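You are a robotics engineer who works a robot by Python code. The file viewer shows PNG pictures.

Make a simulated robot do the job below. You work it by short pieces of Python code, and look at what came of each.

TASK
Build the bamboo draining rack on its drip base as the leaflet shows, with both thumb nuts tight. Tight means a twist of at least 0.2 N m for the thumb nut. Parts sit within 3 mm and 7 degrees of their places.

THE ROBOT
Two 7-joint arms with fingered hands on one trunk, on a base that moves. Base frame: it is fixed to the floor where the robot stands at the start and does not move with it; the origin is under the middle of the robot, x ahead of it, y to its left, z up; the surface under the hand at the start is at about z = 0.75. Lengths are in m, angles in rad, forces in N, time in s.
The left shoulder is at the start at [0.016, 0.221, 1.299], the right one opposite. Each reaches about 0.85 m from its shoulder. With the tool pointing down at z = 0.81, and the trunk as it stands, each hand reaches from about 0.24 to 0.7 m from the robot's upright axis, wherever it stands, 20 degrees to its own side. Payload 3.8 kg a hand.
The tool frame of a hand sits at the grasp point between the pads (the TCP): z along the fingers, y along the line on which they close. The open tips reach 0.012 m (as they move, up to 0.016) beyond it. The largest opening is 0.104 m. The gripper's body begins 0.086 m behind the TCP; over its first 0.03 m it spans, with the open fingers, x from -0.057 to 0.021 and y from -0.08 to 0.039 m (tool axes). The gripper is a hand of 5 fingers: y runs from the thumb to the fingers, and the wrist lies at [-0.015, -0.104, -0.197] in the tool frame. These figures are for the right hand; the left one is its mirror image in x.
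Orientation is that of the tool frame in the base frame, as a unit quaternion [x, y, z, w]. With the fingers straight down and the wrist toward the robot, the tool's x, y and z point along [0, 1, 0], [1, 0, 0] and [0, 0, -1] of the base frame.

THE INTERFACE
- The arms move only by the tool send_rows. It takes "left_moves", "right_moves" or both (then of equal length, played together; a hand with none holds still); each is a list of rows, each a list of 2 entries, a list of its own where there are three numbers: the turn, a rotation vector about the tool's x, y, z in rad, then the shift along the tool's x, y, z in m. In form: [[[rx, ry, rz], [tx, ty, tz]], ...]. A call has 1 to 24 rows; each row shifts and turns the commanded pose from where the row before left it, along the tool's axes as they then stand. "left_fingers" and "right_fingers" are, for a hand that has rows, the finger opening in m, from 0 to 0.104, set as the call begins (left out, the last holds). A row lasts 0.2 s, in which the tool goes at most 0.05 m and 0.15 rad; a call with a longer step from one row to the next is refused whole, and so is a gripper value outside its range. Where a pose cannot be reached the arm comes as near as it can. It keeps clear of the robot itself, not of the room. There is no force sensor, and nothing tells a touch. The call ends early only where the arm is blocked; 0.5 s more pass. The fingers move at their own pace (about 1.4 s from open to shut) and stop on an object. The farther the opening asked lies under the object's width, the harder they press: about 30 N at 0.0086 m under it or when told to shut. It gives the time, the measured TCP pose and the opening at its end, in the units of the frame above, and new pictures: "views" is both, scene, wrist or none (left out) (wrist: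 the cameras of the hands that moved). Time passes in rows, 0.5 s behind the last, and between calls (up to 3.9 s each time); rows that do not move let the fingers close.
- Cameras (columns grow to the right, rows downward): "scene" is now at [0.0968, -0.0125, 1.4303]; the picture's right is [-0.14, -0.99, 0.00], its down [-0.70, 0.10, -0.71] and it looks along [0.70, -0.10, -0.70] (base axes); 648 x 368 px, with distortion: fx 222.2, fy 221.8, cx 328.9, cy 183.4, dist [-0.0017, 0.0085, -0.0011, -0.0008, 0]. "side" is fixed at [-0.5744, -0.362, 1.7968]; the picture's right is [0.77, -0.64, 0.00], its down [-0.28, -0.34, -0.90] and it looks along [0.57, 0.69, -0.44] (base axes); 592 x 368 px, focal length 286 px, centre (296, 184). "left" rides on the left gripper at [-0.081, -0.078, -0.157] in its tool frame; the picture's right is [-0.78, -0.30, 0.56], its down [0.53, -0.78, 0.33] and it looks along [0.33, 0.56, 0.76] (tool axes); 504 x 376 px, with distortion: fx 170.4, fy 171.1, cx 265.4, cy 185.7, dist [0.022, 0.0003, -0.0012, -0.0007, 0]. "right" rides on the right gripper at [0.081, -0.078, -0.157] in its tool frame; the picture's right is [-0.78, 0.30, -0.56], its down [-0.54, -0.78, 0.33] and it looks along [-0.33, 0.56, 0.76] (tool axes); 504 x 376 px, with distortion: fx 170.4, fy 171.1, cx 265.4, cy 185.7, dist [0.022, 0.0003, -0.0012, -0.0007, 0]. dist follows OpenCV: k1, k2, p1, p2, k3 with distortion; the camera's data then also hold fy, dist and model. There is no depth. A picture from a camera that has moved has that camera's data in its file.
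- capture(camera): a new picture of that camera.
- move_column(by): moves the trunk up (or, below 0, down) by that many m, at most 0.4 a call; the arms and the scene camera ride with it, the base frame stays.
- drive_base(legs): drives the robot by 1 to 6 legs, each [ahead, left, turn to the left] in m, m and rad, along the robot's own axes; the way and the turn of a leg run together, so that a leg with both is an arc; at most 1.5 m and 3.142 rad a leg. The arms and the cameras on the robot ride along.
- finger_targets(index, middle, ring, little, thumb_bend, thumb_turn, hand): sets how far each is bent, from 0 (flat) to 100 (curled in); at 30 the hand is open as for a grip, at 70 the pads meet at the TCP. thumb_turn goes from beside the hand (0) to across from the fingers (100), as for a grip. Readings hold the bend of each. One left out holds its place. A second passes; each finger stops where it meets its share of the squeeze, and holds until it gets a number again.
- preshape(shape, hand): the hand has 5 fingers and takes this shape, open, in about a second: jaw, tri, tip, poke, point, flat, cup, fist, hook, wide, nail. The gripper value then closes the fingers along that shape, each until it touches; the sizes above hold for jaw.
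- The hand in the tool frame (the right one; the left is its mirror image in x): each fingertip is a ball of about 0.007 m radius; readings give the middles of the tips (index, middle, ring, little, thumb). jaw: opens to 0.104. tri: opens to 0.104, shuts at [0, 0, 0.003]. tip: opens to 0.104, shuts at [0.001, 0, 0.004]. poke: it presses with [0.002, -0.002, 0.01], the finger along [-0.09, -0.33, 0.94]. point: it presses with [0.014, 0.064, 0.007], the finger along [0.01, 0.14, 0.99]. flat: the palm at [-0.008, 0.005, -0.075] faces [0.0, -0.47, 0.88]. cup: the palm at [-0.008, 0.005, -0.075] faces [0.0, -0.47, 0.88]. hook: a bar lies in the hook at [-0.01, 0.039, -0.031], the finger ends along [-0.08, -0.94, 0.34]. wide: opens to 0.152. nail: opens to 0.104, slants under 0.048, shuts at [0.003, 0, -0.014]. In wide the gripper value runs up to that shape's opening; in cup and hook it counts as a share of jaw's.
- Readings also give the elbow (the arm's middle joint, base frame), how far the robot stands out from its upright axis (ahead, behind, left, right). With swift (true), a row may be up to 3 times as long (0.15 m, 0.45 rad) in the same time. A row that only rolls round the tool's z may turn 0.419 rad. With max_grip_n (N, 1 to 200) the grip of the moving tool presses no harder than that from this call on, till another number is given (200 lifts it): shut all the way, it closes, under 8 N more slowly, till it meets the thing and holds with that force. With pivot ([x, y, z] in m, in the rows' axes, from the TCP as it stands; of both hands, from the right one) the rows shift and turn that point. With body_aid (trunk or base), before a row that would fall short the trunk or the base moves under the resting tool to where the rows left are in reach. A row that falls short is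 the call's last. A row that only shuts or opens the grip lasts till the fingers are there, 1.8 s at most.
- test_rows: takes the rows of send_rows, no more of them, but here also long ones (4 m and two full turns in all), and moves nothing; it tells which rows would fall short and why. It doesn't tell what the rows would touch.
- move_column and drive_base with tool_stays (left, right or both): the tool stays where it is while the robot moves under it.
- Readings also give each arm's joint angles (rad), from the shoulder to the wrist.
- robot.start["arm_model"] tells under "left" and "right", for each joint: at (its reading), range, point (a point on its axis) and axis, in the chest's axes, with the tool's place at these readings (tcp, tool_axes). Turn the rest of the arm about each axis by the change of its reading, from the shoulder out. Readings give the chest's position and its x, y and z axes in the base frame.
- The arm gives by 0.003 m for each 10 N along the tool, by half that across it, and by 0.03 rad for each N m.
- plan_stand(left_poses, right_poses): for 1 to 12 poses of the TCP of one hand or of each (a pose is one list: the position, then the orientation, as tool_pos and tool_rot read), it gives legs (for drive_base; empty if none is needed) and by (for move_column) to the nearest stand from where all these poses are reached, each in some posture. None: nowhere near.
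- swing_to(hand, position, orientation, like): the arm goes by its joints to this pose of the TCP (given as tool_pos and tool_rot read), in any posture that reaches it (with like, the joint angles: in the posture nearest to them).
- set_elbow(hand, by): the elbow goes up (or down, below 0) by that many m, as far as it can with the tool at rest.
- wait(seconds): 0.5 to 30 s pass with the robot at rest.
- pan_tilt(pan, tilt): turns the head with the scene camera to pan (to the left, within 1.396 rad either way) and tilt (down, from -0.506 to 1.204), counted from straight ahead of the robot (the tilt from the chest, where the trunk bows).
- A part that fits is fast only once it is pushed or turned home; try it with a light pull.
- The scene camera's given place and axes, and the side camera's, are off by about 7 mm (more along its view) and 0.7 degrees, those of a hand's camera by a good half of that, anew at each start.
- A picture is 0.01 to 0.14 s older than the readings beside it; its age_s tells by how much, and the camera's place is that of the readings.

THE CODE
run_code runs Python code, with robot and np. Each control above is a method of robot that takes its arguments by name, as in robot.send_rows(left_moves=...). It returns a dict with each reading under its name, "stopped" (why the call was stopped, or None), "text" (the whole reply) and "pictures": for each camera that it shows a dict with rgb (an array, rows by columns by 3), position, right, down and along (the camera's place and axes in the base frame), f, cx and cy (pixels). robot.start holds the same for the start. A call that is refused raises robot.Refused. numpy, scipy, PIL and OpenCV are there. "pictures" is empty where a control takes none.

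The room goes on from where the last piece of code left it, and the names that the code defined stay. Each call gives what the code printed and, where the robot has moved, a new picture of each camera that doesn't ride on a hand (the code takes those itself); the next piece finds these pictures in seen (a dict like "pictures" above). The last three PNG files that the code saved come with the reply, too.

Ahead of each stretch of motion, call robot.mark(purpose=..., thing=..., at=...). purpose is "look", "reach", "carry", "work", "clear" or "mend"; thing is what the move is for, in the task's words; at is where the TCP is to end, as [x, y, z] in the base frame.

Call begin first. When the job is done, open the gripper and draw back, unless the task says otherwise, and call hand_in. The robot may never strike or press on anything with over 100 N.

Request:
begin()

```text
The code runs in /workdir/runs/start0.
time: 0.0
left_tool_pos: [0.3393, 0.1327, 1.0017]
left_tool_rot: [0.707, 0.707, 0.0, 0.001]
left_grip_width: 0.1039
left_shape: jaw
left_bend: [30.0, 30.0, 30.0, 30.0, 30.0, 97.0]
left_fingertips: [[-0.0061, 0.0584, 0.0035], [0.0102, 0.059, 0.0039], [0.0284, 0.06, -0.0005], [0.0431, 0.057, -0.0196], [-0.0004, -0.0591, 0.0021]]
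left_joint angles: [-0.154, 0.185, -0.342, 2.51, -0.129, -1.681, 0.351]
left_elbow: [-0.0064, 0.268, 1.0087]
right_tool_pos: [0.5063, -0.2091, 1.0276]
right_tool_rot: [0.707, 0.707, 0.0, 0.0]
right_grip_width: 0.1037
right_shape: jaw
right_bend: [30.0, 30.0, 30.0, 30.0, 30.0, 97.0]
right_fingertips: [[0.006, 0.0576, 0.0035], [-0.011, 0.0595, 0.0049], [-0.0282, 0.0588, 0.001], [-0.0436, 0.0562, -0.0188], [-0.0001, -0.0593, 0.0021]]
right_joint angles: [0.367, 0.316, -0.171, 1.97, 0.244, -1.609, 0.274]
right_elbow: [0.138, -0.3071, 1.049]
trunk travel left (down, up): [-0.37, 0.087]
robot x, y, heading: [0.0028, -0.0015, -0.0]
stands out: [0.583, 0.316, 0.33, 0.372]
chest position: [-0.0244, -0.0003, 1.2988]
chest axes: [[0.9998, 0.0, -0.0214], [0.0, 1.0, 0.0], [0.0214, 0.0, 0.9998]]
head pan, tilt: [-0.141, 0.757]
at 0 s; pictures: scene, side
```

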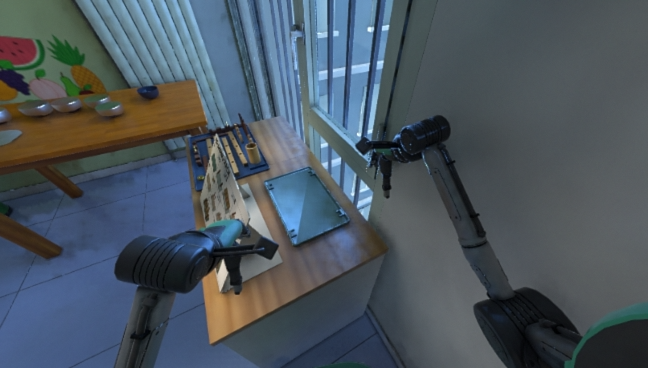

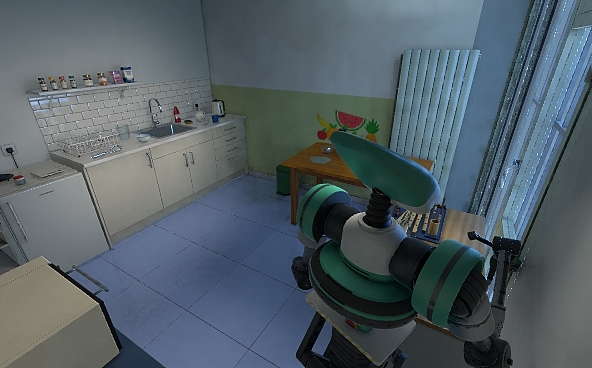

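```python
import numpy as np, cv2
from PIL import Image
print(robot.start.keys())
def save(p,name,scale=1,crop=None):
    im=p['rgb'] if isinstance(p,dict) else p
    if crop: im=im[crop[1]:crop[3],crop[0]:crop[2]]
    im=cv2.resize(np.ascontiguousarray(im),None,fx=scale,fy=scale,interpolation=cv2.INTER_CUBIC)
    Image.fromarray(im).save(name)
s=robot.capture(camera='scene')
print(s.keys())
P=s['pictures']['scene']; print({k:v for k,v in P.items() if k!='rgb'})
save(P,'a.png',4,(160,90,420,330))
l=robot.capture(camera='left')['pictures']['left']; save(l,'l.png',2)
r=robot.capture(camera='right')['pictures']['right']; save(r,'r.png',2)
print(robot.start['arm_model'])
print(robot.start['text'])
```

```text
dict_keys(['stopped', 'text', 'time', 'left_tool_pos', 'left_tool_rot', 'left_grip_width', 'left_shape', 'left_bend', 'left_fingertips', 'left_joint angles', 'left_elbow', 'right_tool_pos', 'right_tool_rot', 'right_grip_width', 'right_shape', 'right_bend', 'right_fingertips', 'right_joint angles', 'right_elbow', 'trunk travel left (down, up)', 'robot x, y, heading', 'stands out', 'chest position', 'chest axes', 'head pan, tilt', 'pictures', 'arm_model'])
dict_keys(['stopped', 'text', 'taken', 'pictures'])
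{'position': array([ 0.0968, -0.0125,  1.4303]), 'right': array([-0.1402, -0.9901,  0.003 ]), 'down': array([-0.6963,  0.0965, -0.7112]), 'along': array([ 0.7039, -0.1018, -0.703 ]), 'f': 222.2, 'cx': 328.9, 'cy': 183.4, 'fy': 221.8, 'dist': array([-0.0017,  0.0085, -0.0011, -0.0008,  0.    ]), 'model': 'radial', 'age_s': 0.037}
{'left': {'at': [-0.15411, 0.18431, -0.34139, 2.50996, -0.12863, -1.68005, 0.35151], 'range': [[-1.15192, 2.96706], [-0.40143, 2.56563], [-2.56563, 2.56563], [0.03491, 2.51327], [-2.86234, 2.86234], [-2.00713, 2.00713], [-3.00197, 3.00197]], 'point': [[0.0398, 0.1521, 0.0003], [0.0398, 0.2211, 0.0003], [0.0266, 0.2372, -0.0849], [0.023, 0.2649, -0.2895], [0.1123, 0.2243, -0.2418], [0.2608, 0.148, -0.094], [0.2949, 0.148, -0.1372]], 'axis': [[0.0, -1.0, 0.0], [0.9882, 0.0, -0.1535], [0.1509, -0.1832, 0.9714], [-0.3574, -0.9263, -0.1192], [-0.666, 0.3422, -0.6629], [-0.2704, -0.9389, -0.2131], [-0.6185, -0.0002, 0.7858]], 'slides': [False, False, False, False, False, False, False], 'tcp': [0.3694, 0.133, -0.289], 'tool_axes': [[-0.0001, 1.0, 0.0002], [0.9998, 0.0001, 0.021], [0.021, 0.0002, -0.9998]]}, 'right': {'at': [0.36634, 0.31608, -0.17139, 1.97083, 0.2447, -1.60919, 0.27367], 'range': [[-1.15192, 2.96706], [-0.40143, 2.56563], [-2.56563, 2.56563], [0.03491, 2.51327], [-2.86234, 2.86234], [-2.00713, 2.00713], [-3.00197, 3.00197]], 'point': [[0.0398, -0.1521, 0.0003], [0.0398, -0.2211, 0.0003], [0.0697, -0.2483, -0.0775], [0.1671, -0.307, -0.2499], [0.264, -0.2853, -0.2049], [0.4273, -0.225, -0.0655], [0.4613, -0.225, -0.1087]], 'axis': [[0.0, -1.0, 0.0], [-0.9336, 0.0, -0.3584], [0.3406, -0.3108, -0.8873], [0.0494, -0.9365, 0.347], [0.7321, 0.2703, 0.6252], [0.2125, -0.9627, 0.1674], [0.6185, -0.0001, -0.7857]], 'slides': [False, False, False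, False, False, False, False], 'tcp': [0.5359, -0.21, -0.2605], 'tool_axes': [[-0.0001, 1.0, -0.0002], [0.9998, 0.0001, 0.0211], [0.0211, -0.0002, -0.9998]]}}
time: 0.0
left_tool_pos: [0.3393, 0.1327, 1.0017]
left_tool_rot: [0.707, 0.707, 0.0, 0.001]
left_grip_width: 0.1039
left_shape: jaw
left_bend: [30.0, 30.0, 30.0, 30.0, 30.0, 97.0]
left_fingertips: [[-0.0061, 0.0584, 0.0035], [0.0102, 0.059, 0.0039], [0.0284, 0.06, -0.0005], [0.0431, 0.057, -0.0196], [-0.0004, -0.0591, 0.0021]]
left_joint angles: [-0.154, 0.185, -0.342, 2.51, -0.129, -1.681, 0.351]
left_elbow: [-0.0064, 0.268, 1.0087]
right_tool_pos: [0.5063, -0.2091, 1.0276]
right_tool_rot: [0.707, 0.707, 0.0, 0.0]
right_grip_width: 0.1037
right_shape: jaw
right_bend: [30.0, 30.0, 30.0, 30.0, 30.0, 97.0]
right_fingertips: [[0.006, 0.0576, 0.0035], [-0.011, 0.0595, 0.0049], [-0.0282, 0.0588, 0.001], [-0.0436, 0.0562, -0.0188], [-0.0001, -0.0593, 0.0021]]
right_joint angles: [0.367, 0.316, -0.171, 1.97, 0.244, -1.609, 0.274]
right_elbow: [0.138, -0.3071, 1.049]
trunk travel left (down, up): [-0.37, 0.087]
robot x, y, heading: [0.0028, -0.0015, -0.0]
stands out: [0.583, 0.316, 0.33, 0.372]
chest position: [-0.0244, -0.0003, 1.2988]
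chest axes: [[0.9998, 0.0, -0.0214], [0.0, 1.0, 0.0], [0.0214, 0.0, 0.9998]]
head pan, tilt: [-0.141, 0.757]
at 0 s; pictures: a.png, l.png, r.png
```

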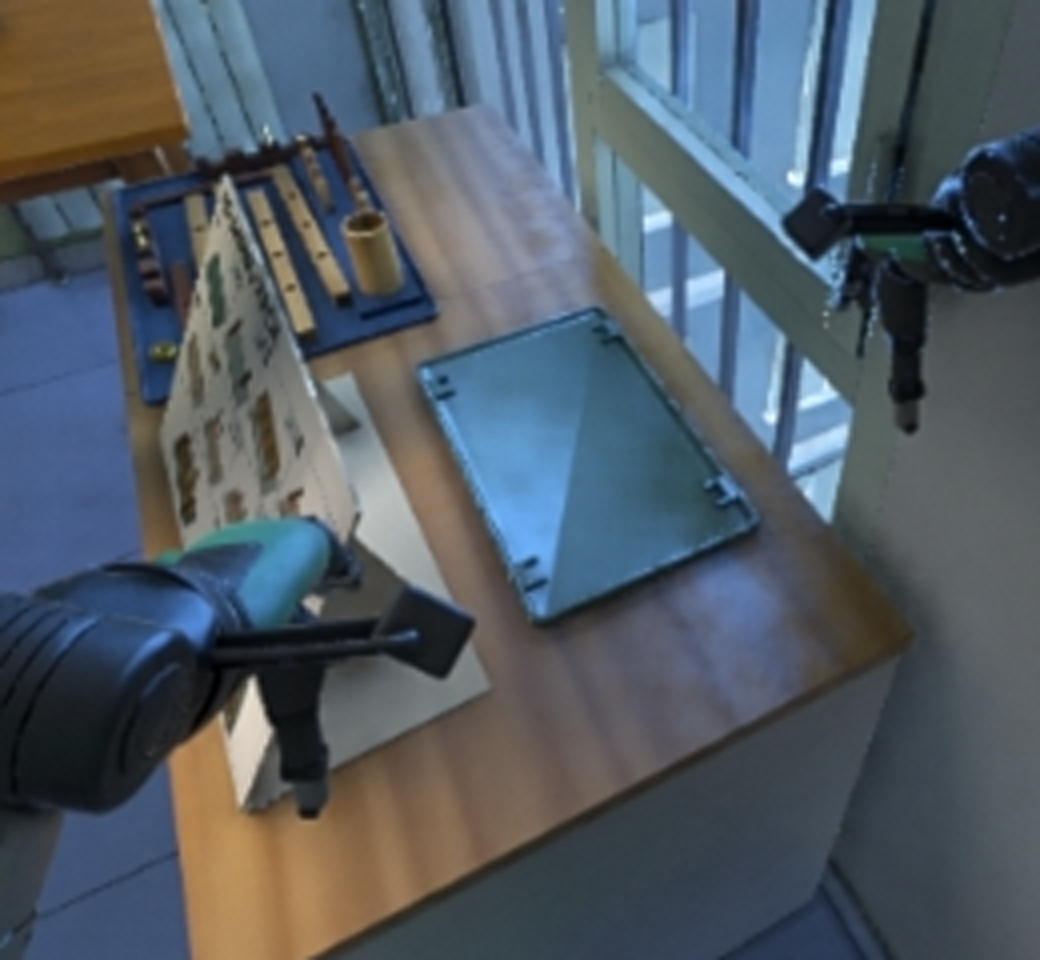

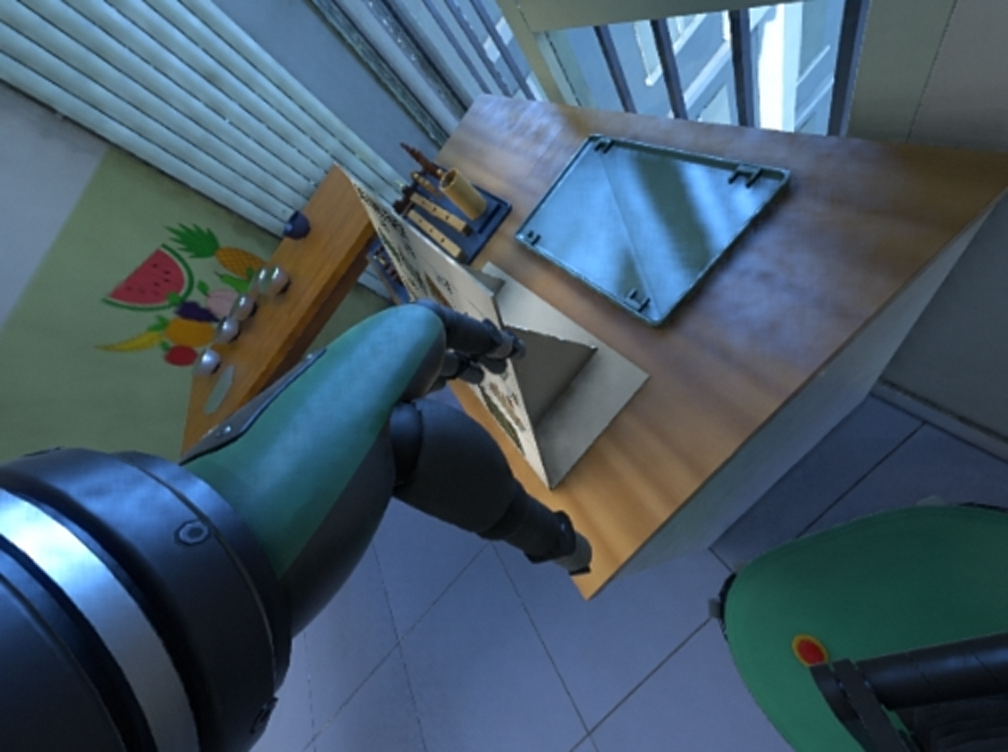

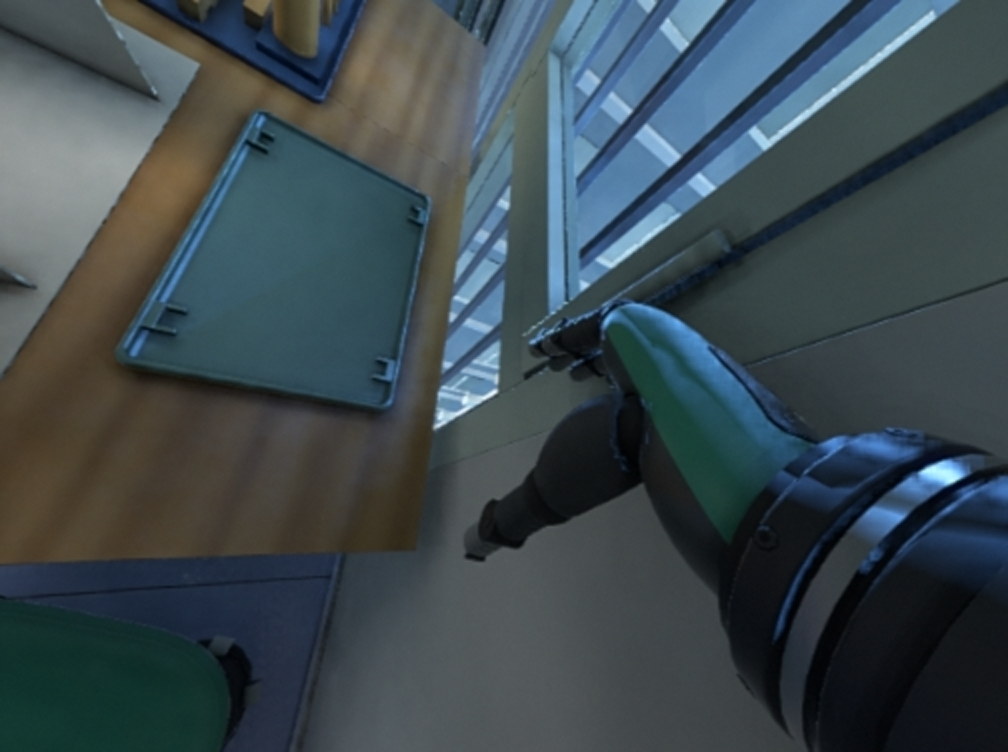

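```python
from scipy.spatial.transform import Rotation as Rot
def Kd(p):
    K=np.array([[p['f'],0,p['cx']],[0,p.get('fy',p['f']),p['cy']],[0,0,1.]])
    d=np.array(p.get('dist',np.zeros(5)),float)
    return K,d
def Rc(p): 
    M=np.array([p['right'],p['down'],p['along']],float).T
    u,s,vt=np.linalg.svd(M); return u@vt
def ray(p,uv):
    K,d=Kd(p)
    n=cv2.undistortPointsIter(np.array(uv,float).reshape(-1,1,2),K,d,None,None,(cv2.TERM_CRITERIA_COUNT|cv2.TERM_CRITERIA_EPS,50,1e-9)).reshape(-1,2)
    v=np.c_[n,np.ones(len(n))]@Rc(p).T
    return v/np.linalg.norm(v,axis=1,keepdims=True)
def onz(p,uv,z):
    v=ray(p,uv); o=np.array(p['position'])
    return o+v*((z-o[2])/v[:,2])[:,None]
def proj(p,X):
    K,d=Kd(p); X=np.array(X,float).reshape(-1,3)
    c=(X-np.array(p['position']))@Rc(p)
    return cv2.projectPoints(c,np.zeros(3),np.zeros(3),K,d)[0].reshape(-1,2)
def tri(obs):
    A=np.zeros((3,3));b=np.zeros(3)
    for p,uv in obs:
        v=ray(p,[uv])[0];M=np.eye(3)-np.outer(v,v);A+=M;b+=M@np.array(p['position'])
    X=np.linalg.solve(A,b)
    return X,[np.round(proj(p,X)[0]-uv,1) for p,uv in obs]
np.set_printoptions(precision=4,suppress=True,linewidth=150)
def sc(x,y): return (160+(x+.5)/4-.5,90+(y+.5)/4-.5)
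def h2(x,y): return ((x+.5)/2-.5,(y+.5)/2-.5)
print('table near right',tri([(P,sc(913,638)),(r,h2(416,549))]))
print('table near left',tri([(P,(210,344)),(l,h2(589,598))]))
print('table far right',tri([(P,sc(482,104)),(l,h2(478,95)),]))
print('base corners')
print(tri([(P,sc(540,622)),(l,h2(657,324)),(r,h2(117,360))]))
print(tri([(P,sc(759,525)),(l,h2(791,174)),(r,h2(390,409))]))
print(tri([(P,sc(597,307)),(l,h2(592,135)),(r,h2(432,199))]))
print(tri([(P,sc(417,368)),(l,h2(515,237)),(r,h2(258,112))]))
print('leaflet top far',tri([(P,sc(227,174)),(l,h2(342,167))]))
print(onz(P,[sc(245,808),sc(490,688),sc(353,372),sc(160,440),sc(145,402),sc(438,315),sc(110,190),sc(340,140),sc(105,185)],0.75))
print(onz(P,[(383,308),(367,306),(0,300),(205,118),(195,80),(0,172),(60,255)],0.0))
print(onz(P,[(205,122),(195,80),(0,170)],0.75))
save(robot.start['pictures']['side'],'s.png',2)
save(P,'a.png',2)
```

```text
table near right (array([ 0.4532, -0.2728,  0.7225]), [array([-0.1,  0. ]), array([0.2, 0.1])])
table near left (array([0.2586, 0.2786, 0.7174]), [array([-0.5, -0.2]), array([0.6, 0.1])])
table far right (array([1.2822, 0.0857, 0.8172]), [array([1.8, 0.6]), array([-1.9,  0.8])])
base corners
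(array([0.4948, 0.0445, 0.7672]), [array([-0. , -1.9]), array([-0.7,  1.5]), array([0.6, 2.9])])
(array([ 0.5658, -0.1589,  0.7677]), [array([ 0.7, -1.8]), array([-2.3,  2.3]), array([-0.7,  2.3])])
(array([ 0.8767, -0.0418,  0.7819]), [array([ 1.9, -1.6]), array([-1.3,  1.4]), array([-2.2,  1. ])])
(array([0.8129, 0.1591, 0.7731]), [array([ 1.2, -1.7]), array([-0.4,  1.6]), array([-1.3,  0.8])])
leaflet top far (array([0.7515, 0.2449, 1.0493]), [array([ 2.3, -0.4]), array([-1.7,  2.2])])
[[0.3763 0.263  0.75  ]
 [0.4442 0.0877 0.75  ]
 [0.831  0.2383 0.75  ]
 [0.7567 0.4192 0.75  ]
 [0.8143 0.4489 0.75  ]
 [0.9151 0.1513 0.75  ]
 [1.2416 0.6078 0.75  ]
 [1.3375 0.3139 0.75  ]
 [1.2556 0.6183 0.75  ]]
[[ 0.4572 -0.3876  0.    ]
 [ 0.4806 -0.2977  0.    ]
 [ 0.833   1.7994  0.    ]
 [ 2.9431  1.2006  0.    ]
 [ 4.3351  1.6943  0.    ]
 [ 2.0877  2.7672  0.    ]
 [ 1.0907  1.6807  0.    ]]
[[1.3999 0.5524 0.75  ]
 [2.1127 0.7993 0.75  ]
 [1.0587 1.321  0.75  ]]
at 0 s; pictures: s.png, a.png
```

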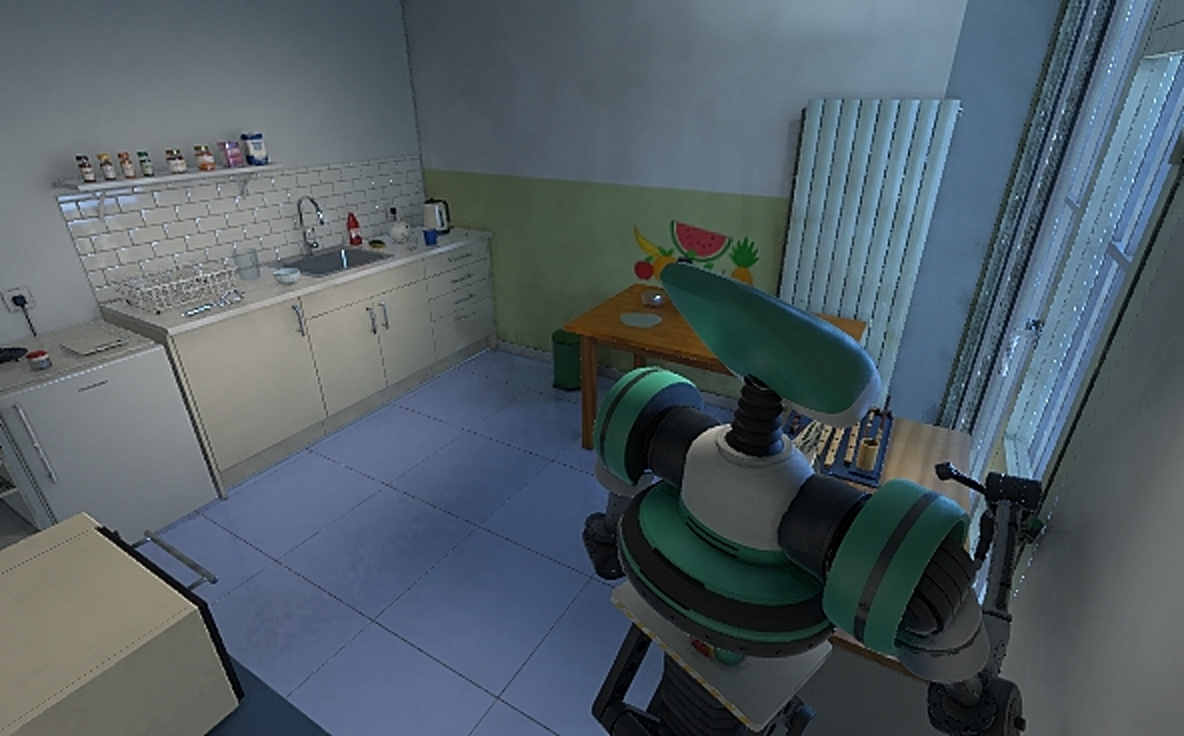

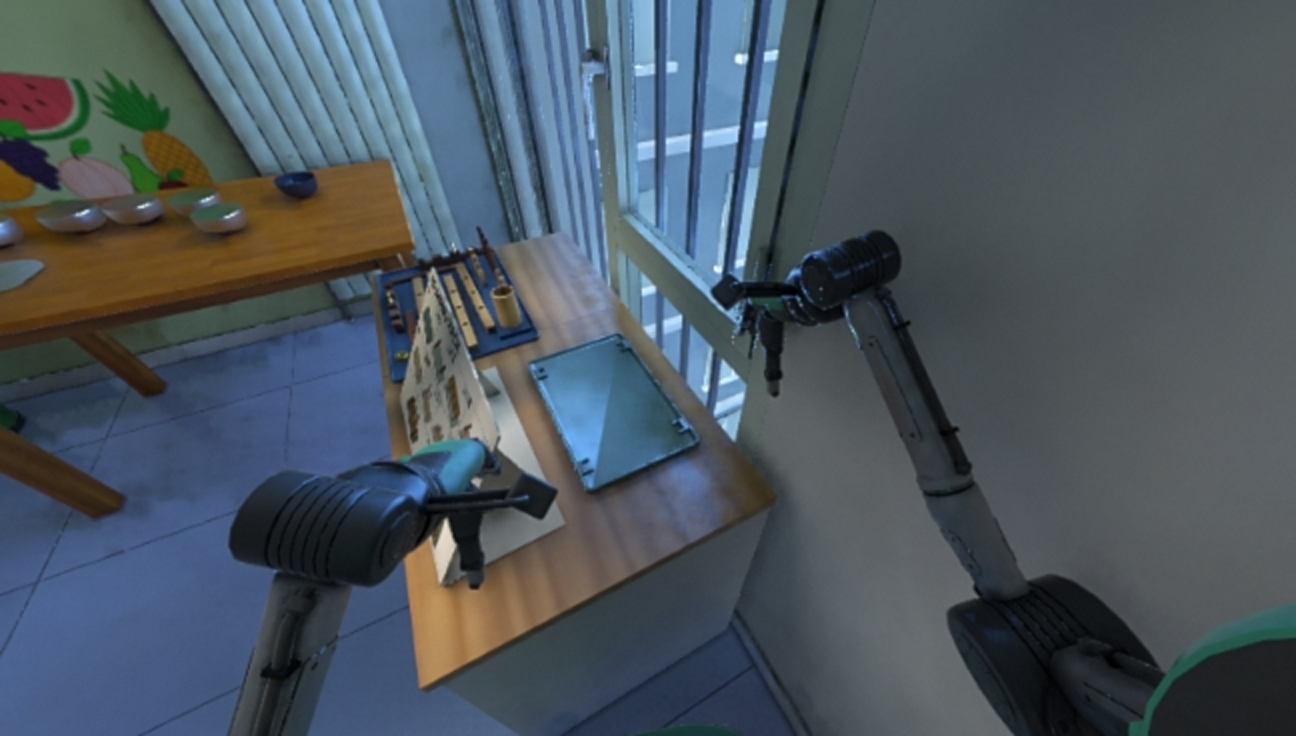

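```python
S=robot.start['pictures']['side']
print(onz(S,[h2(222,497),h2(497,345),h2(588,450),h2(570,390),h2(0,640),h2(330,735),h2(225,655)],0))
for z in (0.75,0.9): print(z,onz(S,[h2(330,735),h2(225,655)],z))
for z in (1.0,1.1,1.2): print(z,onz(S,[h2(85,515),h2(200,605),h2(215,580),h2(150,535)],z))
print('leaflet top near',tri([(P,sc(358,515)),(l,h2(495,293))]))
print('leaflet bottom near',tri([(P,sc(245,808)),(l,h2(552,488))]))
print('foot near',tri([(P,sc(490,688)),(l,h2(649,378))]))
print('foot far',tri([(P,sc(353,372)),(l,h2(488,262)),(r,h2(199,64))]))
print('tray corner',tri([(P,sc(438,317)),(l,h2(512,205)),(r,h2(322,101))]))
for p,pts in ((P,[sc(913,638),(210,344),sc(482,104),sc(105,185)]),(l,[h2(589,598),h2(478,95)]),(r,[h2(416,549),h2(486,45)])):
    print(onz(p,pts,0.75))
save(l,'l.png',5,(150,60,340,260))
```

```text
[[-0.5462  2.5442  0.    ]
 [ 1.4778  3.314   0.    ]
 [ 1.1053  1.7161  0.    ]
 [ 1.4618  2.3464  0.    ]
 [-1.3219  2.1249  0.    ]
 [-0.5024  1.0069  0.    ]
 [-0.701   1.5335  0.    ]]
0.75 [[-0.5324  0.4355  0.75  ]
 [-0.6481  0.7423  0.75  ]]
0.9 [[-0.5385  0.3212  0.9   ]
 [-0.6376  0.584   0.9   ]]
1.0 [[-0.7941  1.0416  1.    ]
 [-0.6454  0.6169  1.    ]
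 [-0.6155  0.665   1.    ]
 [-0.695   0.8822  1.    ]]
1.1 [[-0.7666  0.8654  1.1   ]
 [-0.6365  0.4941  1.1   ]
 [-0.6103  0.5361  1.1   ]
 [-0.6799  0.726   1.1   ]]
1.2 [[-0.739   0.6893  1.2   ]
 [-0.6276  0.3712  1.2   ]
 [-0.6052  0.4072  1.2   ]
 [-0.6648  0.5699  1.2   ]]
leaflet top near (array([0.4059, 0.112 , 1.04  ]), [array([ 2. , -0.6]), array([-2.5,  2.7])])
leaflet bottom near (array([0.3939, 0.2804, 0.7121]), [array([-0.5, -0.6]), array([0.8, 0.3])])
foot near (array([0.4433, 0.0854, 0.7563]), [array([ 0.4, -0.7]), array([-0.1,  1. ])])
foot far (array([0.8258, 0.2315, 0.7631]), [array([ 0.7, -1.5]), array([-0.2,  1.1]), array([-0.9,  1.1])])
tray corner (array([0.9005, 0.139 , 0.7715]), [array([ 1.7, -2.2]), array([-0.7,  1.7]), array([-2.1,  1.4])])
[[ 0.4394 -0.2631  0.75  ]
 [ 0.2506  0.264   0.75  ]
 [ 1.4208  0.1074  0.75  ]
 [ 1.2556  0.6183  0.75  ]]
[[0.2593 0.2631 0.75  ]
 [1.4692 0.0809 0.75  ]]
[[ 0.4519 -0.2638  0.75  ]
 [ 1.4583  0.0924  0.75  ]]
at 0 s; pictures: l.png
```

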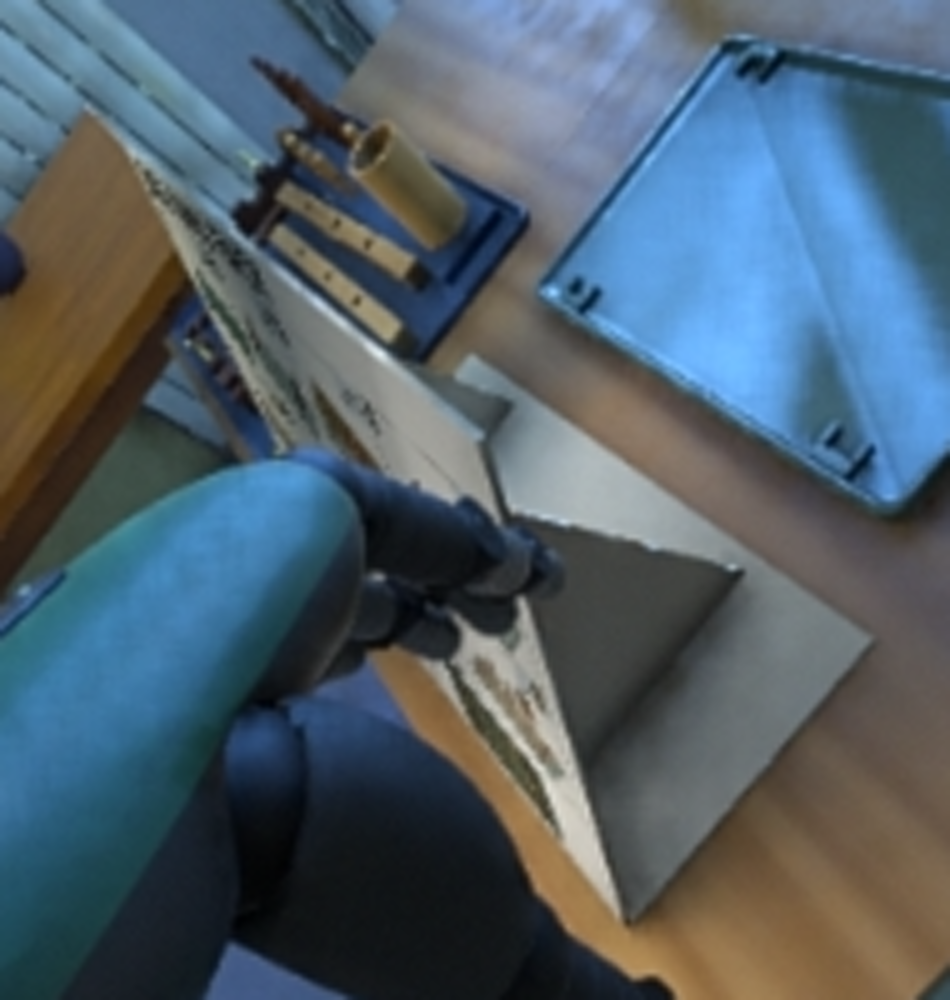

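```python
from scipy.optimize import least_squares
AM=robot.start['arm_model']
def fk(h,q,full=False):
    m=AM[h]; R=np.eye(3); t=np.zeros(3); pts=[];axs=[]
    for i in range(7):
        a=np.array(m['axis'][i]);a=a/np.linalg.norm(a); p=np.array(m['point'][i])
        pts.append(R@p+t); axs.append(R@a)
        th=q[i]-m['at'][i]
        K=np.array([[0,-a[2],a[1]],[a[2],0,-a[0]],[-a[1],a[0],0]])
        Ri=np.eye(3)+np.sin(th)*K+(1-np.cos(th))*K@K
        t=R@(p-Ri@p)+t; R=R@Ri
    X=R@np.array(m['tcp'])+t; RR=R@np.array(m['tool_axes']).T
    return (X,RR,np.array(pts),np.array(axs)) if full else (X,RR)
def chest(st): return np.array(st['chest position']),np.array(st['chest axes']).T
def ik(h,X,R,ch,q0,margin=0.03,it=60):
    cp,cR=ch; Xc=cR.T@(np.array(X)-cp); Rcx=cR.T@R
    rg=np.array(AM[h]['range']); lo=rg[:,0]+margin; hi=rg[:,1]-margin
    q=np.clip(np.array(q0,float),lo,hi)
    for k in range(it):
        x,r_,pts,axs=fk(h,q,True)
        e=np.r_[Xc-x,0.25*Rot.from_matrix(Rcx@r_.T).as_rotvec()]
        if np.linalg.norm(e)<2e-4: break
        J=np.vstack([np.cross(axs,x-pts).T,0.25*axs.T])
        free=np.ones(7,bool)
        for _ in range(3):
            Jf=J*free
            dq=Jf.T@np.linalg.solve(Jf@Jf.T+2e-4*np.eye(6),e)
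            bad=((q<=lo+1e-9)&(dq<0))|((q>=hi-1e-9)&(dq>0))
            if not (bad&free).any(): break
            free&=~bad
        dq*=min(1,0.4/max(1e-9,np.abs(dq).max()))
        q=np.clip(q+dq,lo,hi)
    return q,np.linalg.norm(e)
ST=robot.start
for h in ('left','right'):
    x,R_=fk(h,ST[h+'_joint angles']); cp,cR=chest(ST); print(cp+cR@x, ST[h+'_tool_pos'])
CAM={'right':(np.array([0.081,-0.078,-0.157]),np.array([[-0.78,0.30,-0.56],[-0.54,-0.78,0.33],[-0.33,0.56,0.76]]).T)}
for h,p in (('left',l),('right',r)):
    Rt=Rot.from_quat(ST[h+'_tool_rot']).as_matrix()
    CAM[h]=(Rt.T@(p['position']-np.array(ST[h+'_tool_pos'])),Rt.T@Rc(p)); print(CAM[h])
maskR=np.zeros((376,504),np.uint8)
cv2.fillPoly(maskR,[(np.array([(530,340),(600,305),(640,300),(720,340),(810,435),(900,430),(1008,460),(1008,752),(760,752),(725,670),(720,590),(645,485),(520,545),(470,565),(465,530),(540,460),(560,420),(610,390),(535,360)])/2).astype(np.int32)],1)
# leaflet in the robot frame of a stand 0.42 m from the table edge
n0=0.42
a,b=np.meshgrid(np.linspace(-.21,.21,11),np.linspace(0,1,8))
LP=np.c_[n0+0.045+0.15*b.ravel(),a.ravel(),0.755+0.285*b.ravel()]
nl=np.array([-0.885,0,0.466]); c0=LP.mean(0)
HP=np.array([[x,y,z] for x in(-.058,.024) for y in (-.07,.074) for z in (0.012,-.086)]+[[.081,-.078,-.157],[-.015,-.104,-.197]])
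rng=np.random.default_rng(0); best=[]
R0=Rot.from_quat([.7071,.7071,0,0]).as_matrix()
for k in range(30000):
    R_=Rot.from_rotvec(rng.normal(size=3)*0.6).as_matrix()@R0
    C=c0+nl*rng.uniform(.17,.27)+np.array([0.466,0,0.885])*rng.uniform(-.03,.08)+[0,rng.uniform(-.12,.12),0]
    X=C-R_@CAM['right'][0]; hp=X+HP@R_.T
    if ((hp-c0)@nl).min()<0.05 or hp[:,2].min()<0.83 or hp[:,0].min()<0.2: continue
    c=(LP-C)@(R_@CAM['right'][1])
    if c[:,2].min()<0.02: continue
    uv=c[:,:2]/c[:,2:]*170.7+[265,186]
    ok=(uv[:,0]>0)&(uv[:,0]<503)&(uv[:,1]>0)&(uv[:,1]<375)
    ok[ok]=maskR[uv[ok,1].astype(int),uv[ok,0].astype(int)]==0
    d=np.linalg.norm(c,axis=1); res=np.sqrt(170**2*((C-LP)@nl)/c[:,2]**3)/1000
    best.append(((np.minimum(res,0.8)*ok).mean(),ok.mean(),X,R_,C))
best.sort(key=lambda t:-t[0])
for b_ in best[:14]:
    q,e=ik('right',b_[2]+[0,-.1,0],b_[3],chest(ST),ST['right_joint angles'])
    print(round(b_[0],3),round(b_[1],2),b_[2],Rot.from_matrix(b_[3]@R0.T).as_rotvec(),b_[4],round(e,4),q.round(2))
```

```text
[0.3385 0.1328 1.0018] [0.3393, 0.1327, 1.0017]
[ 0.5061 -0.2106  1.027 ] [0.5063, -0.2091, 1.0276]
(array([-0.0809, -0.0778, -0.1575]), array([[-0.7759,  0.5342,  0.3355],
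       [-0.2965, -0.7783,  0.5535],
       [ 0.5568,  0.33  ,  0.7623]]))
(array([ 0.0802, -0.0761, -0.1566]), array([[-0.7762, -0.5354, -0.3329],
       [ 0.2976, -0.7767,  0.5551],
       [-0.5558,  0.3318,  0.7622]]))
0.607 0.91 [0.4751 0.0354 1.003 ] [-0.9079 -0.589   0.6365] [0.2947 0.0999 0.9963] 0.0 [ 0.28  0.43 -0.96  2.05 -0.67 -1.17  0.08]
0.576 0.89 [0.4687 0.0274 0.9822] [-0.6645 -0.6006  0.5151] [0.292  0.0996 0.9996] 0.0 [ 0.1   0.39 -0.79  2.07 -0.67 -1.02  0.22]
0.568 0.8 [ 0.5107 -0.0053  1.0478] [-0.4744 -0.6489  0.4884] [0.3316 0.0556 1.0788] 0.0 [ 0.17  0.44 -0.56  2.16 -0.28 -0.95  0.11]
0.561 0.88 [ 0.493  -0.1037  1.0112] [-0.8658 -0.6412  1.0678] [ 0.3018 -0.1115  1.0216] 0.0 [ 0.01  0.91 -0.39  2.19  0.24 -0.61 -0.56]
0.547 0.85 [ 0.4081 -0.0932  0.9085] [ 0.9807 -0.1721 -1.0544] [ 0.3344 -0.1155  1.084 ] 0.0 [-0.44 -0.23  0.12  2.2   0.08 -0.88  1.14]
0.541 0.76 [ 0.4961 -0.0377  1.0076] [-0.334 -0.713  0.356] [0.3196 0.0285 1.042 ] 0.0001 [-0.09  0.39 -0.39  2.15 -0.38 -0.68  0.25]
0.541 0.8 [ 0.4622 -0.0421  0.9613] [ 0.2352 -0.5634 -0.2834] [0.3298 0.0356 1.0761] 0.0001 [-0.3   0.04 -0.24  2.15 -0.51 -0.7   0.81]
0.54 0.83 [ 0.4571 -0.0201  1.0034] [-0.779  -0.4851  0.3497] [0.2998 0.0884 1.0183] 0.0 [ 0.19  0.44 -0.84  2.13 -0.7  -1.32  0.25]
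0.539 0.77 [ 0.5045 -0.0361  1.0049] [-0.5179 -0.8595  0.6977] [ 0.3138 -0.0174  1.0007] 0.0 [-0.07  0.56 -0.39  2.09 -0.19 -0.39 -0.08]
0.536 0.83 [0.4109 0.0275 0.9128] [ 0.631  -0.138  -0.5411] [0.3368 0.0392 1.0892] 0.0 [-0.33 -0.06 -0.26  2.15 -0.19 -0.97  0.98]
0.536 0.77 [ 0.4198 -0.1064  0.9079] [ 0.6015 -0.3582 -0.8153] [ 0.336  -0.0617  1.0744] 0.0001 [-0.43 -0.11 -0.01  2.18 -0.28 -0.78  1.1 ]
0.534 0.82 [ 0.4465 -0.0119  0.9344] [ 0.3012 -0.7521 -0.4872] [0.3121 0.082  1.0338] 0.0001 [-0.48 -0.37 -0.21  1.98 -1.46 -0.32  1.53]
0.534 0.74 [ 0.4784 -0.1155  0.9694] [-0.1394 -0.7915  0.1832] [ 0.3049 -0.0449  1.01  ] 0.0 [-0.34  0.3  -0.08  2.09 -0.22 -0.29  0.27]
0.531 0.77 [ 0.4498 -0.0625  0.9316] [ 0.076  -0.7189 -0.1796] [0.3012 0.0295 1.0103] 0.0001 [-0.44 -0.09 -0.15  2.06 -0.79 -0.32  0.8 ]
at 0 s; pictures: none, as the robot has not moved
```

```python
from scipy.spatial.transform import Slerp
def pose(h,st=None):
    st=st or ST
    return np.array(st[h+'_tool_pos']),Rot.from_quat(st[h+'_tool_rot']).as_matrix()
def rv(*v): return Rot.from_rotvec(np.array(v,float).ravel()).as_matrix()
def ang(A,B): return np.linalg.norm(Rot.from_matrix(A.T@B).as_rotvec())
def interp(p0,R0_,p1,R1,n):
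    w=Rot.from_matrix(R0_.T@R1).as_rotvec()
    return [(p0+(p1-p0)*k/n,R0_@rv(w*k/n)) for k in range(1,n+1)]
def path(p0,R0_,wps,step=0.04,rstep=0.13):
    out=[]
    for w in wps:
        p1=np.array(w[0],float);R1=w[1] if w[1] is not None else R0_
        s_=w[2] if len(w)>2 else step
        n=max(1,int(np.ceil(max(np.linalg.norm(p1-p0)/s_,ang(R0_,R1)/rstep)-1e-6)))
        out+=interp(p0,R0_,p1,R1,n);p0,R0_=p1,R1
    return out
def torows(p0,R0_,ps):
    rows=[]
    for p1,R1 in ps:
        rows.append([Rot.from_matrix(R0_.T@R1).as_rotvec().tolist(),(R0_.T@(p1-p0)).tolist()]);p0,R0_=p1,R1
    return rows
Rread=rv(0.235,-0.563,-0.283)@R0
p0,Rr=pose('right')
rows=torows(p0,Rr,path(p0,Rr,[([0.35,-0.15,1.0],Rread)]))
t=robot.test_rows(right_moves=rows); print(t)
```

```text
{'stopped': None, 'text': 'right hand would fall short: row 6 (row 6: joint 4 at its end (1 is at the shoulder); short by 0.03 m and 0.105 rad; the last pose is in reach with the trunk moved by 0.05 m; with body_aid the robot looks for a place from which the rows are in reach)\nright fingertips at the last pose, as now bent (base frame): [[0.4, -0.164, 1.028], [0.398, -0.18, 1.022], [0.392, -0.196, 1.021], [0.377, -0.212, 1.031], [0.304, -0.132, 0.969]]', 'right hand would fall short': 'row 6 (row 6: joint 4 at its end (1 is at the shoulder); short by 0.03 m and 0.105 rad; the last pose is in reach with the trunk moved by 0.05 m; with body_aid the robot looks for a place from which the rows are in reach)', 'right fingertips at the last pose, as now bent (base frame)': [[0.4, -0.164, 1.028], [0.398, -0.18, 1.022], [0.392, -0.196, 1.021], [0.377, -0.212, 1.031], [0.304, -0.132, 0.969]], 'pictures': {}}
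at 0 s; pictures: scene, side
```

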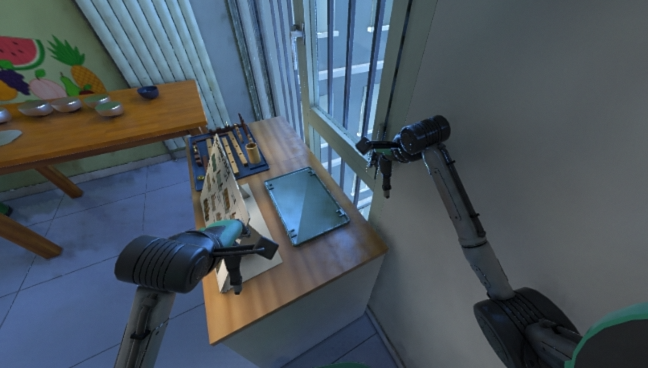

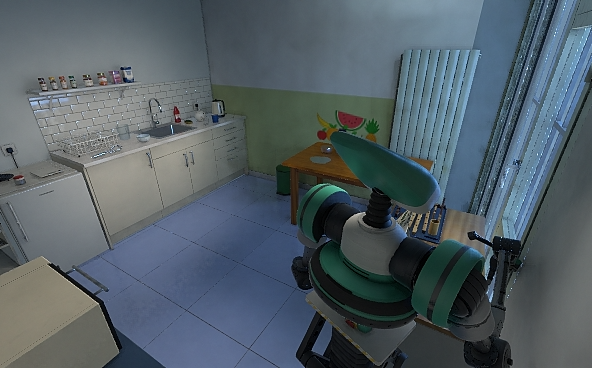

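```python
print(np.array([0.35,-0.15,1.0])+np.array(ST['right_fingertips'])@Rread.T)
CMD={h:pose(h) for h in ('left','right')}
def upd(res):
    global ST
    if 'left_tool_pos' in res or 'right_tool_pos' in res:
        ST={**ST,**{k:v for k,v in res.items() if k!='pictures'}}
    if res.get('stopped'): print('STOPPED',res['stopped'])
    return res
def resync():
    for h in CMD: CMD[h]=pose(h)
P0,l0,r0=P,l,r
p0,Rr=pose('right')
rows=torows(p0,Rr,path(p0,Rr,[([0.41,-0.16,0.96],Rread)]))
t=robot.test_rows(right_moves=rows); print(t['text'])
if 'fall short' not in t['text'] or 'no row' in t['text']:
    robot.mark(purpose='look',thing='leaflet',at=[0.41,-0.16,0.96])
    res=upd(robot.send_rows(right_moves=rows,views='wrist')); print(res['text']); r1=res['pictures']['right']; save(r1,'r.png',2)
```

```text
[[ 0.3997 -0.1627  1.0271]
 [ 0.3987 -0.179   1.0219]
 [ 0.3925 -0.1954  1.0197]
 [ 0.3764 -0.2117  1.0301]
 [ 0.3032 -0.1305  0.9692]]
every row is in reach
right fingertips at the last pose, as now bent (base frame): [[0.46, -0.174, 0.987], [0.458, -0.19, 0.982], [0.452, -0.206, 0.98], [0.437, -0.222, 0.991], [0.363, -0.141, 0.929]]
time: 1.9
left_tool_pos: [0.3398, 0.1325, 1.0015]
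left_tool_rot: [0.707, 0.707, 0.0, 0.001]
left_grip_width: 0.1039
left_shape: jaw
left_bend: [30.0, 30.0, 30.0, 30.0, 30.0, 97.0]
left_fingertips: [[-0.0061, 0.0584, 0.0035], [0.0102, 0.059, 0.0039], [0.0284, 0.06, -0.0005], [0.0431, 0.057, -0.0196], [-0.0004, -0.0591, 0.0021]]
left_joint angles: [-0.154, 0.185, -0.342, 2.51, -0.129, -1.679, 0.351]
left_elbow: [-0.0064, 0.268, 1.0087]
right_tool_pos: [0.4112, -0.1604, 0.9586]
right_tool_rot: [0.765, 0.569, 0.278, 0.114]
right_grip_width: 0.1037
right_shape: jaw
right_bend: [30.0, 30.0, 30.0, 30.0, 30.0, 97.0]
right_fingertips: [[0.006, 0.0576, 0.0035], [-0.011, 0.0595, 0.0049], [-0.0282, 0.0588, 0.001], [-0.0436, 0.0562, -0.0188], [-0.0001, -0.0593, 0.0021]]
right_joint angles: [-0.487, 0.178, -0.243, 2.297, -0.572, -0.682, 0.965]
right_elbow: [-0.099, -0.2655, 1.0333]
right joints allow a turn about the tool's z of: [0.175, -1.222]
trunk travel left (down, up): [-0.37, 0.087]
robot x, y, heading: [0.0028, -0.0015, -0.0]
stands out: [0.472, 0.316, 0.329, 0.323]
chest position: [-0.0239, -0.0005, 1.2987]
chest axes: [[0.9998, 0.0, -0.0218], [0.0, 1.0, 0.0002], [0.0218, -0.0002, 0.9998]]
head pan, tilt: [-0.141, 0.759]
at 2 s; pictures: scene, side, r.png
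```

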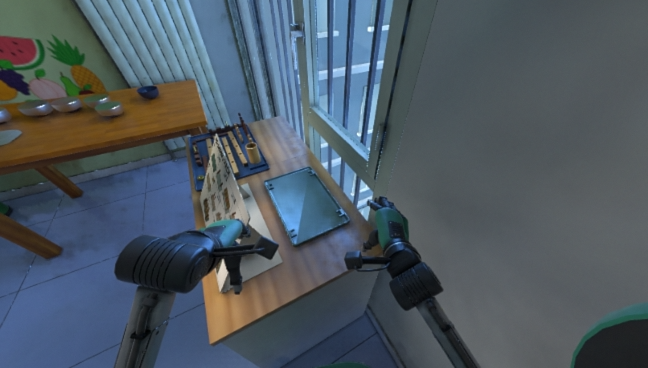

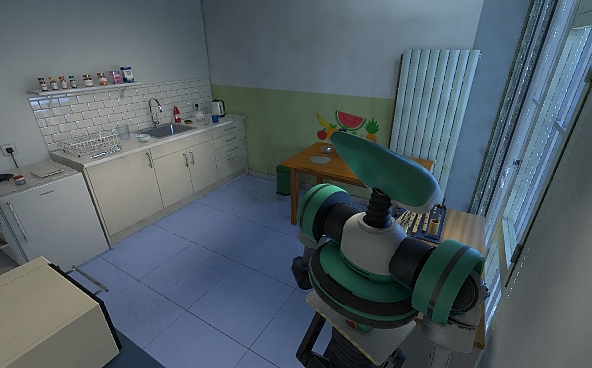

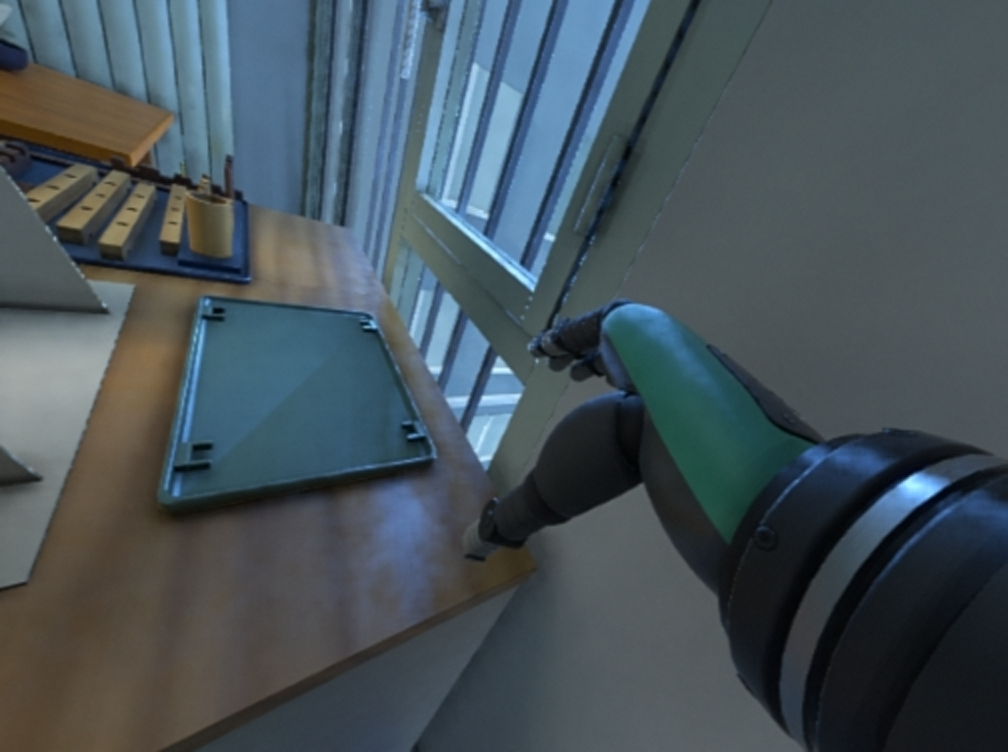

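```python
TA=np.radians(19.4); TO=np.array([0.254,0.264])
def T2B(u,n,z=None):
    xy=TO+u*np.array([np.cos(TA),np.sin(TA)])+n*np.array([-np.sin(TA),np.cos(TA)])
    return xy if z is None else np.r_[xy,z]
def B2T(X):
    X=np.array(X,float); d=X[...,:2]-TO
    o=X.copy(); o[...,0]=d@[np.cos(TA),np.sin(TA)]; o[...,1]=d@[-np.sin(TA),np.cos(TA)]; return o
def legs_to(wps,cur=None):
    x,y,a=cur if cur is not None else ST['robot x, y, heading']; L=[]
    for (X,Y,A) in wps:
        th=A-a; d=np.array([[np.cos(a),np.sin(a)],[-np.sin(a),np.cos(a)]])@[X-x,Y-y]
        if abs(th)>1e-6:
            V=np.array([[np.sin(th),-(1-np.cos(th))],[1-np.cos(th),np.sin(th)]])/th; d=np.linalg.solve(V,d)
        L.append([float(d[0]),float(d[1]),float(th)]); x,y,a=X,Y,A
    return L
L=legs_to([(*T2B(-0.325,0.45),0.0),(*T2B(0.25,0.42),TA-np.pi/2)]); print(L)
robot.mark(purpose='look',thing='leaflet',at=T2B(0.09,0.01,0.96).tolist())
res=upd(robot.drive_base(legs=L)); print(res['text']); print(B2T(ST['robot x, y, heading']))
P2=res['pictures']['scene']; r2=robot.capture(camera='right')['pictures']['right']; l2=robot.capture(camera='left')['pictures']['left']
save(P2,'a.png',2); save(r2,'r.png',3); save(l2,'l.png',2)
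```

```text
[[-0.2048198731806368, 0.5819978282142168, 0.0], [0.38036273388941527, 0.48185376840048233, -1.2322024519079966]]
time: 9.9
left_tool_pos: [0.5671, 0.4446, 1.0018]
left_tool_rot: [0.989, 0.146, 0.0, 0.0]
left_grip_width: 0.1039
left_shape: jaw
left_bend: [30.0, 30.0, 30.0, 30.0, 30.0, 97.0]
left_fingertips: [[-0.0061, 0.0584, 0.0035], [0.0102, 0.059, 0.0039], [0.0284, 0.06, -0.0005], [0.0431, 0.057, -0.0196], [-0.0004, -0.0591, 0.0021]]
left_joint angles: [-0.154, 0.183, -0.342, 2.51, -0.129, -1.679, 0.351]
left_elbow: [0.5933, 0.8143, 1.0106]
right_tool_pos: [0.3058, 0.2918, 0.9599]
right_tool_rot: [0.954, 0.001, 0.155, 0.257]
right_grip_width: 0.1037
right_shape: jaw
right_bend: [30.0, 30.0, 30.0, 30.0, 30.0, 97.0]
right_fingertips: [[0.006, 0.0576, 0.0035], [-0.011, 0.0595, 0.0049], [-0.0282, 0.0588, 0.001], [-0.0436, 0.0562, -0.0188], [-0.0001, -0.0593, 0.0021]]
right_joint angles: [-0.485, 0.178, -0.243, 2.297, -0.571, -0.684, 0.963]
right_elbow: [0.06, 0.7485, 1.0299]
trunk travel left (down, up): [-0.369, 0.087]
robot x, y, heading: [0.3476, 0.7287, -1.277]
stands out: [0.471, 0.391, 0.329, 0.343]
chest position: [0.3361, 0.7547, 1.2994]
chest axes: [[0.2894, -0.957, -0.0207], [0.9572, 0.2894, 0.0007], [0.0053, -0.02, 0.9998]]
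head pan, tilt: [-0.141, 0.757]
cut short: leg 2
[ 0.2426  0.4072 -1.277 ]
at 10 s; pictures: scene, side, a.png, r.png, l.png
```

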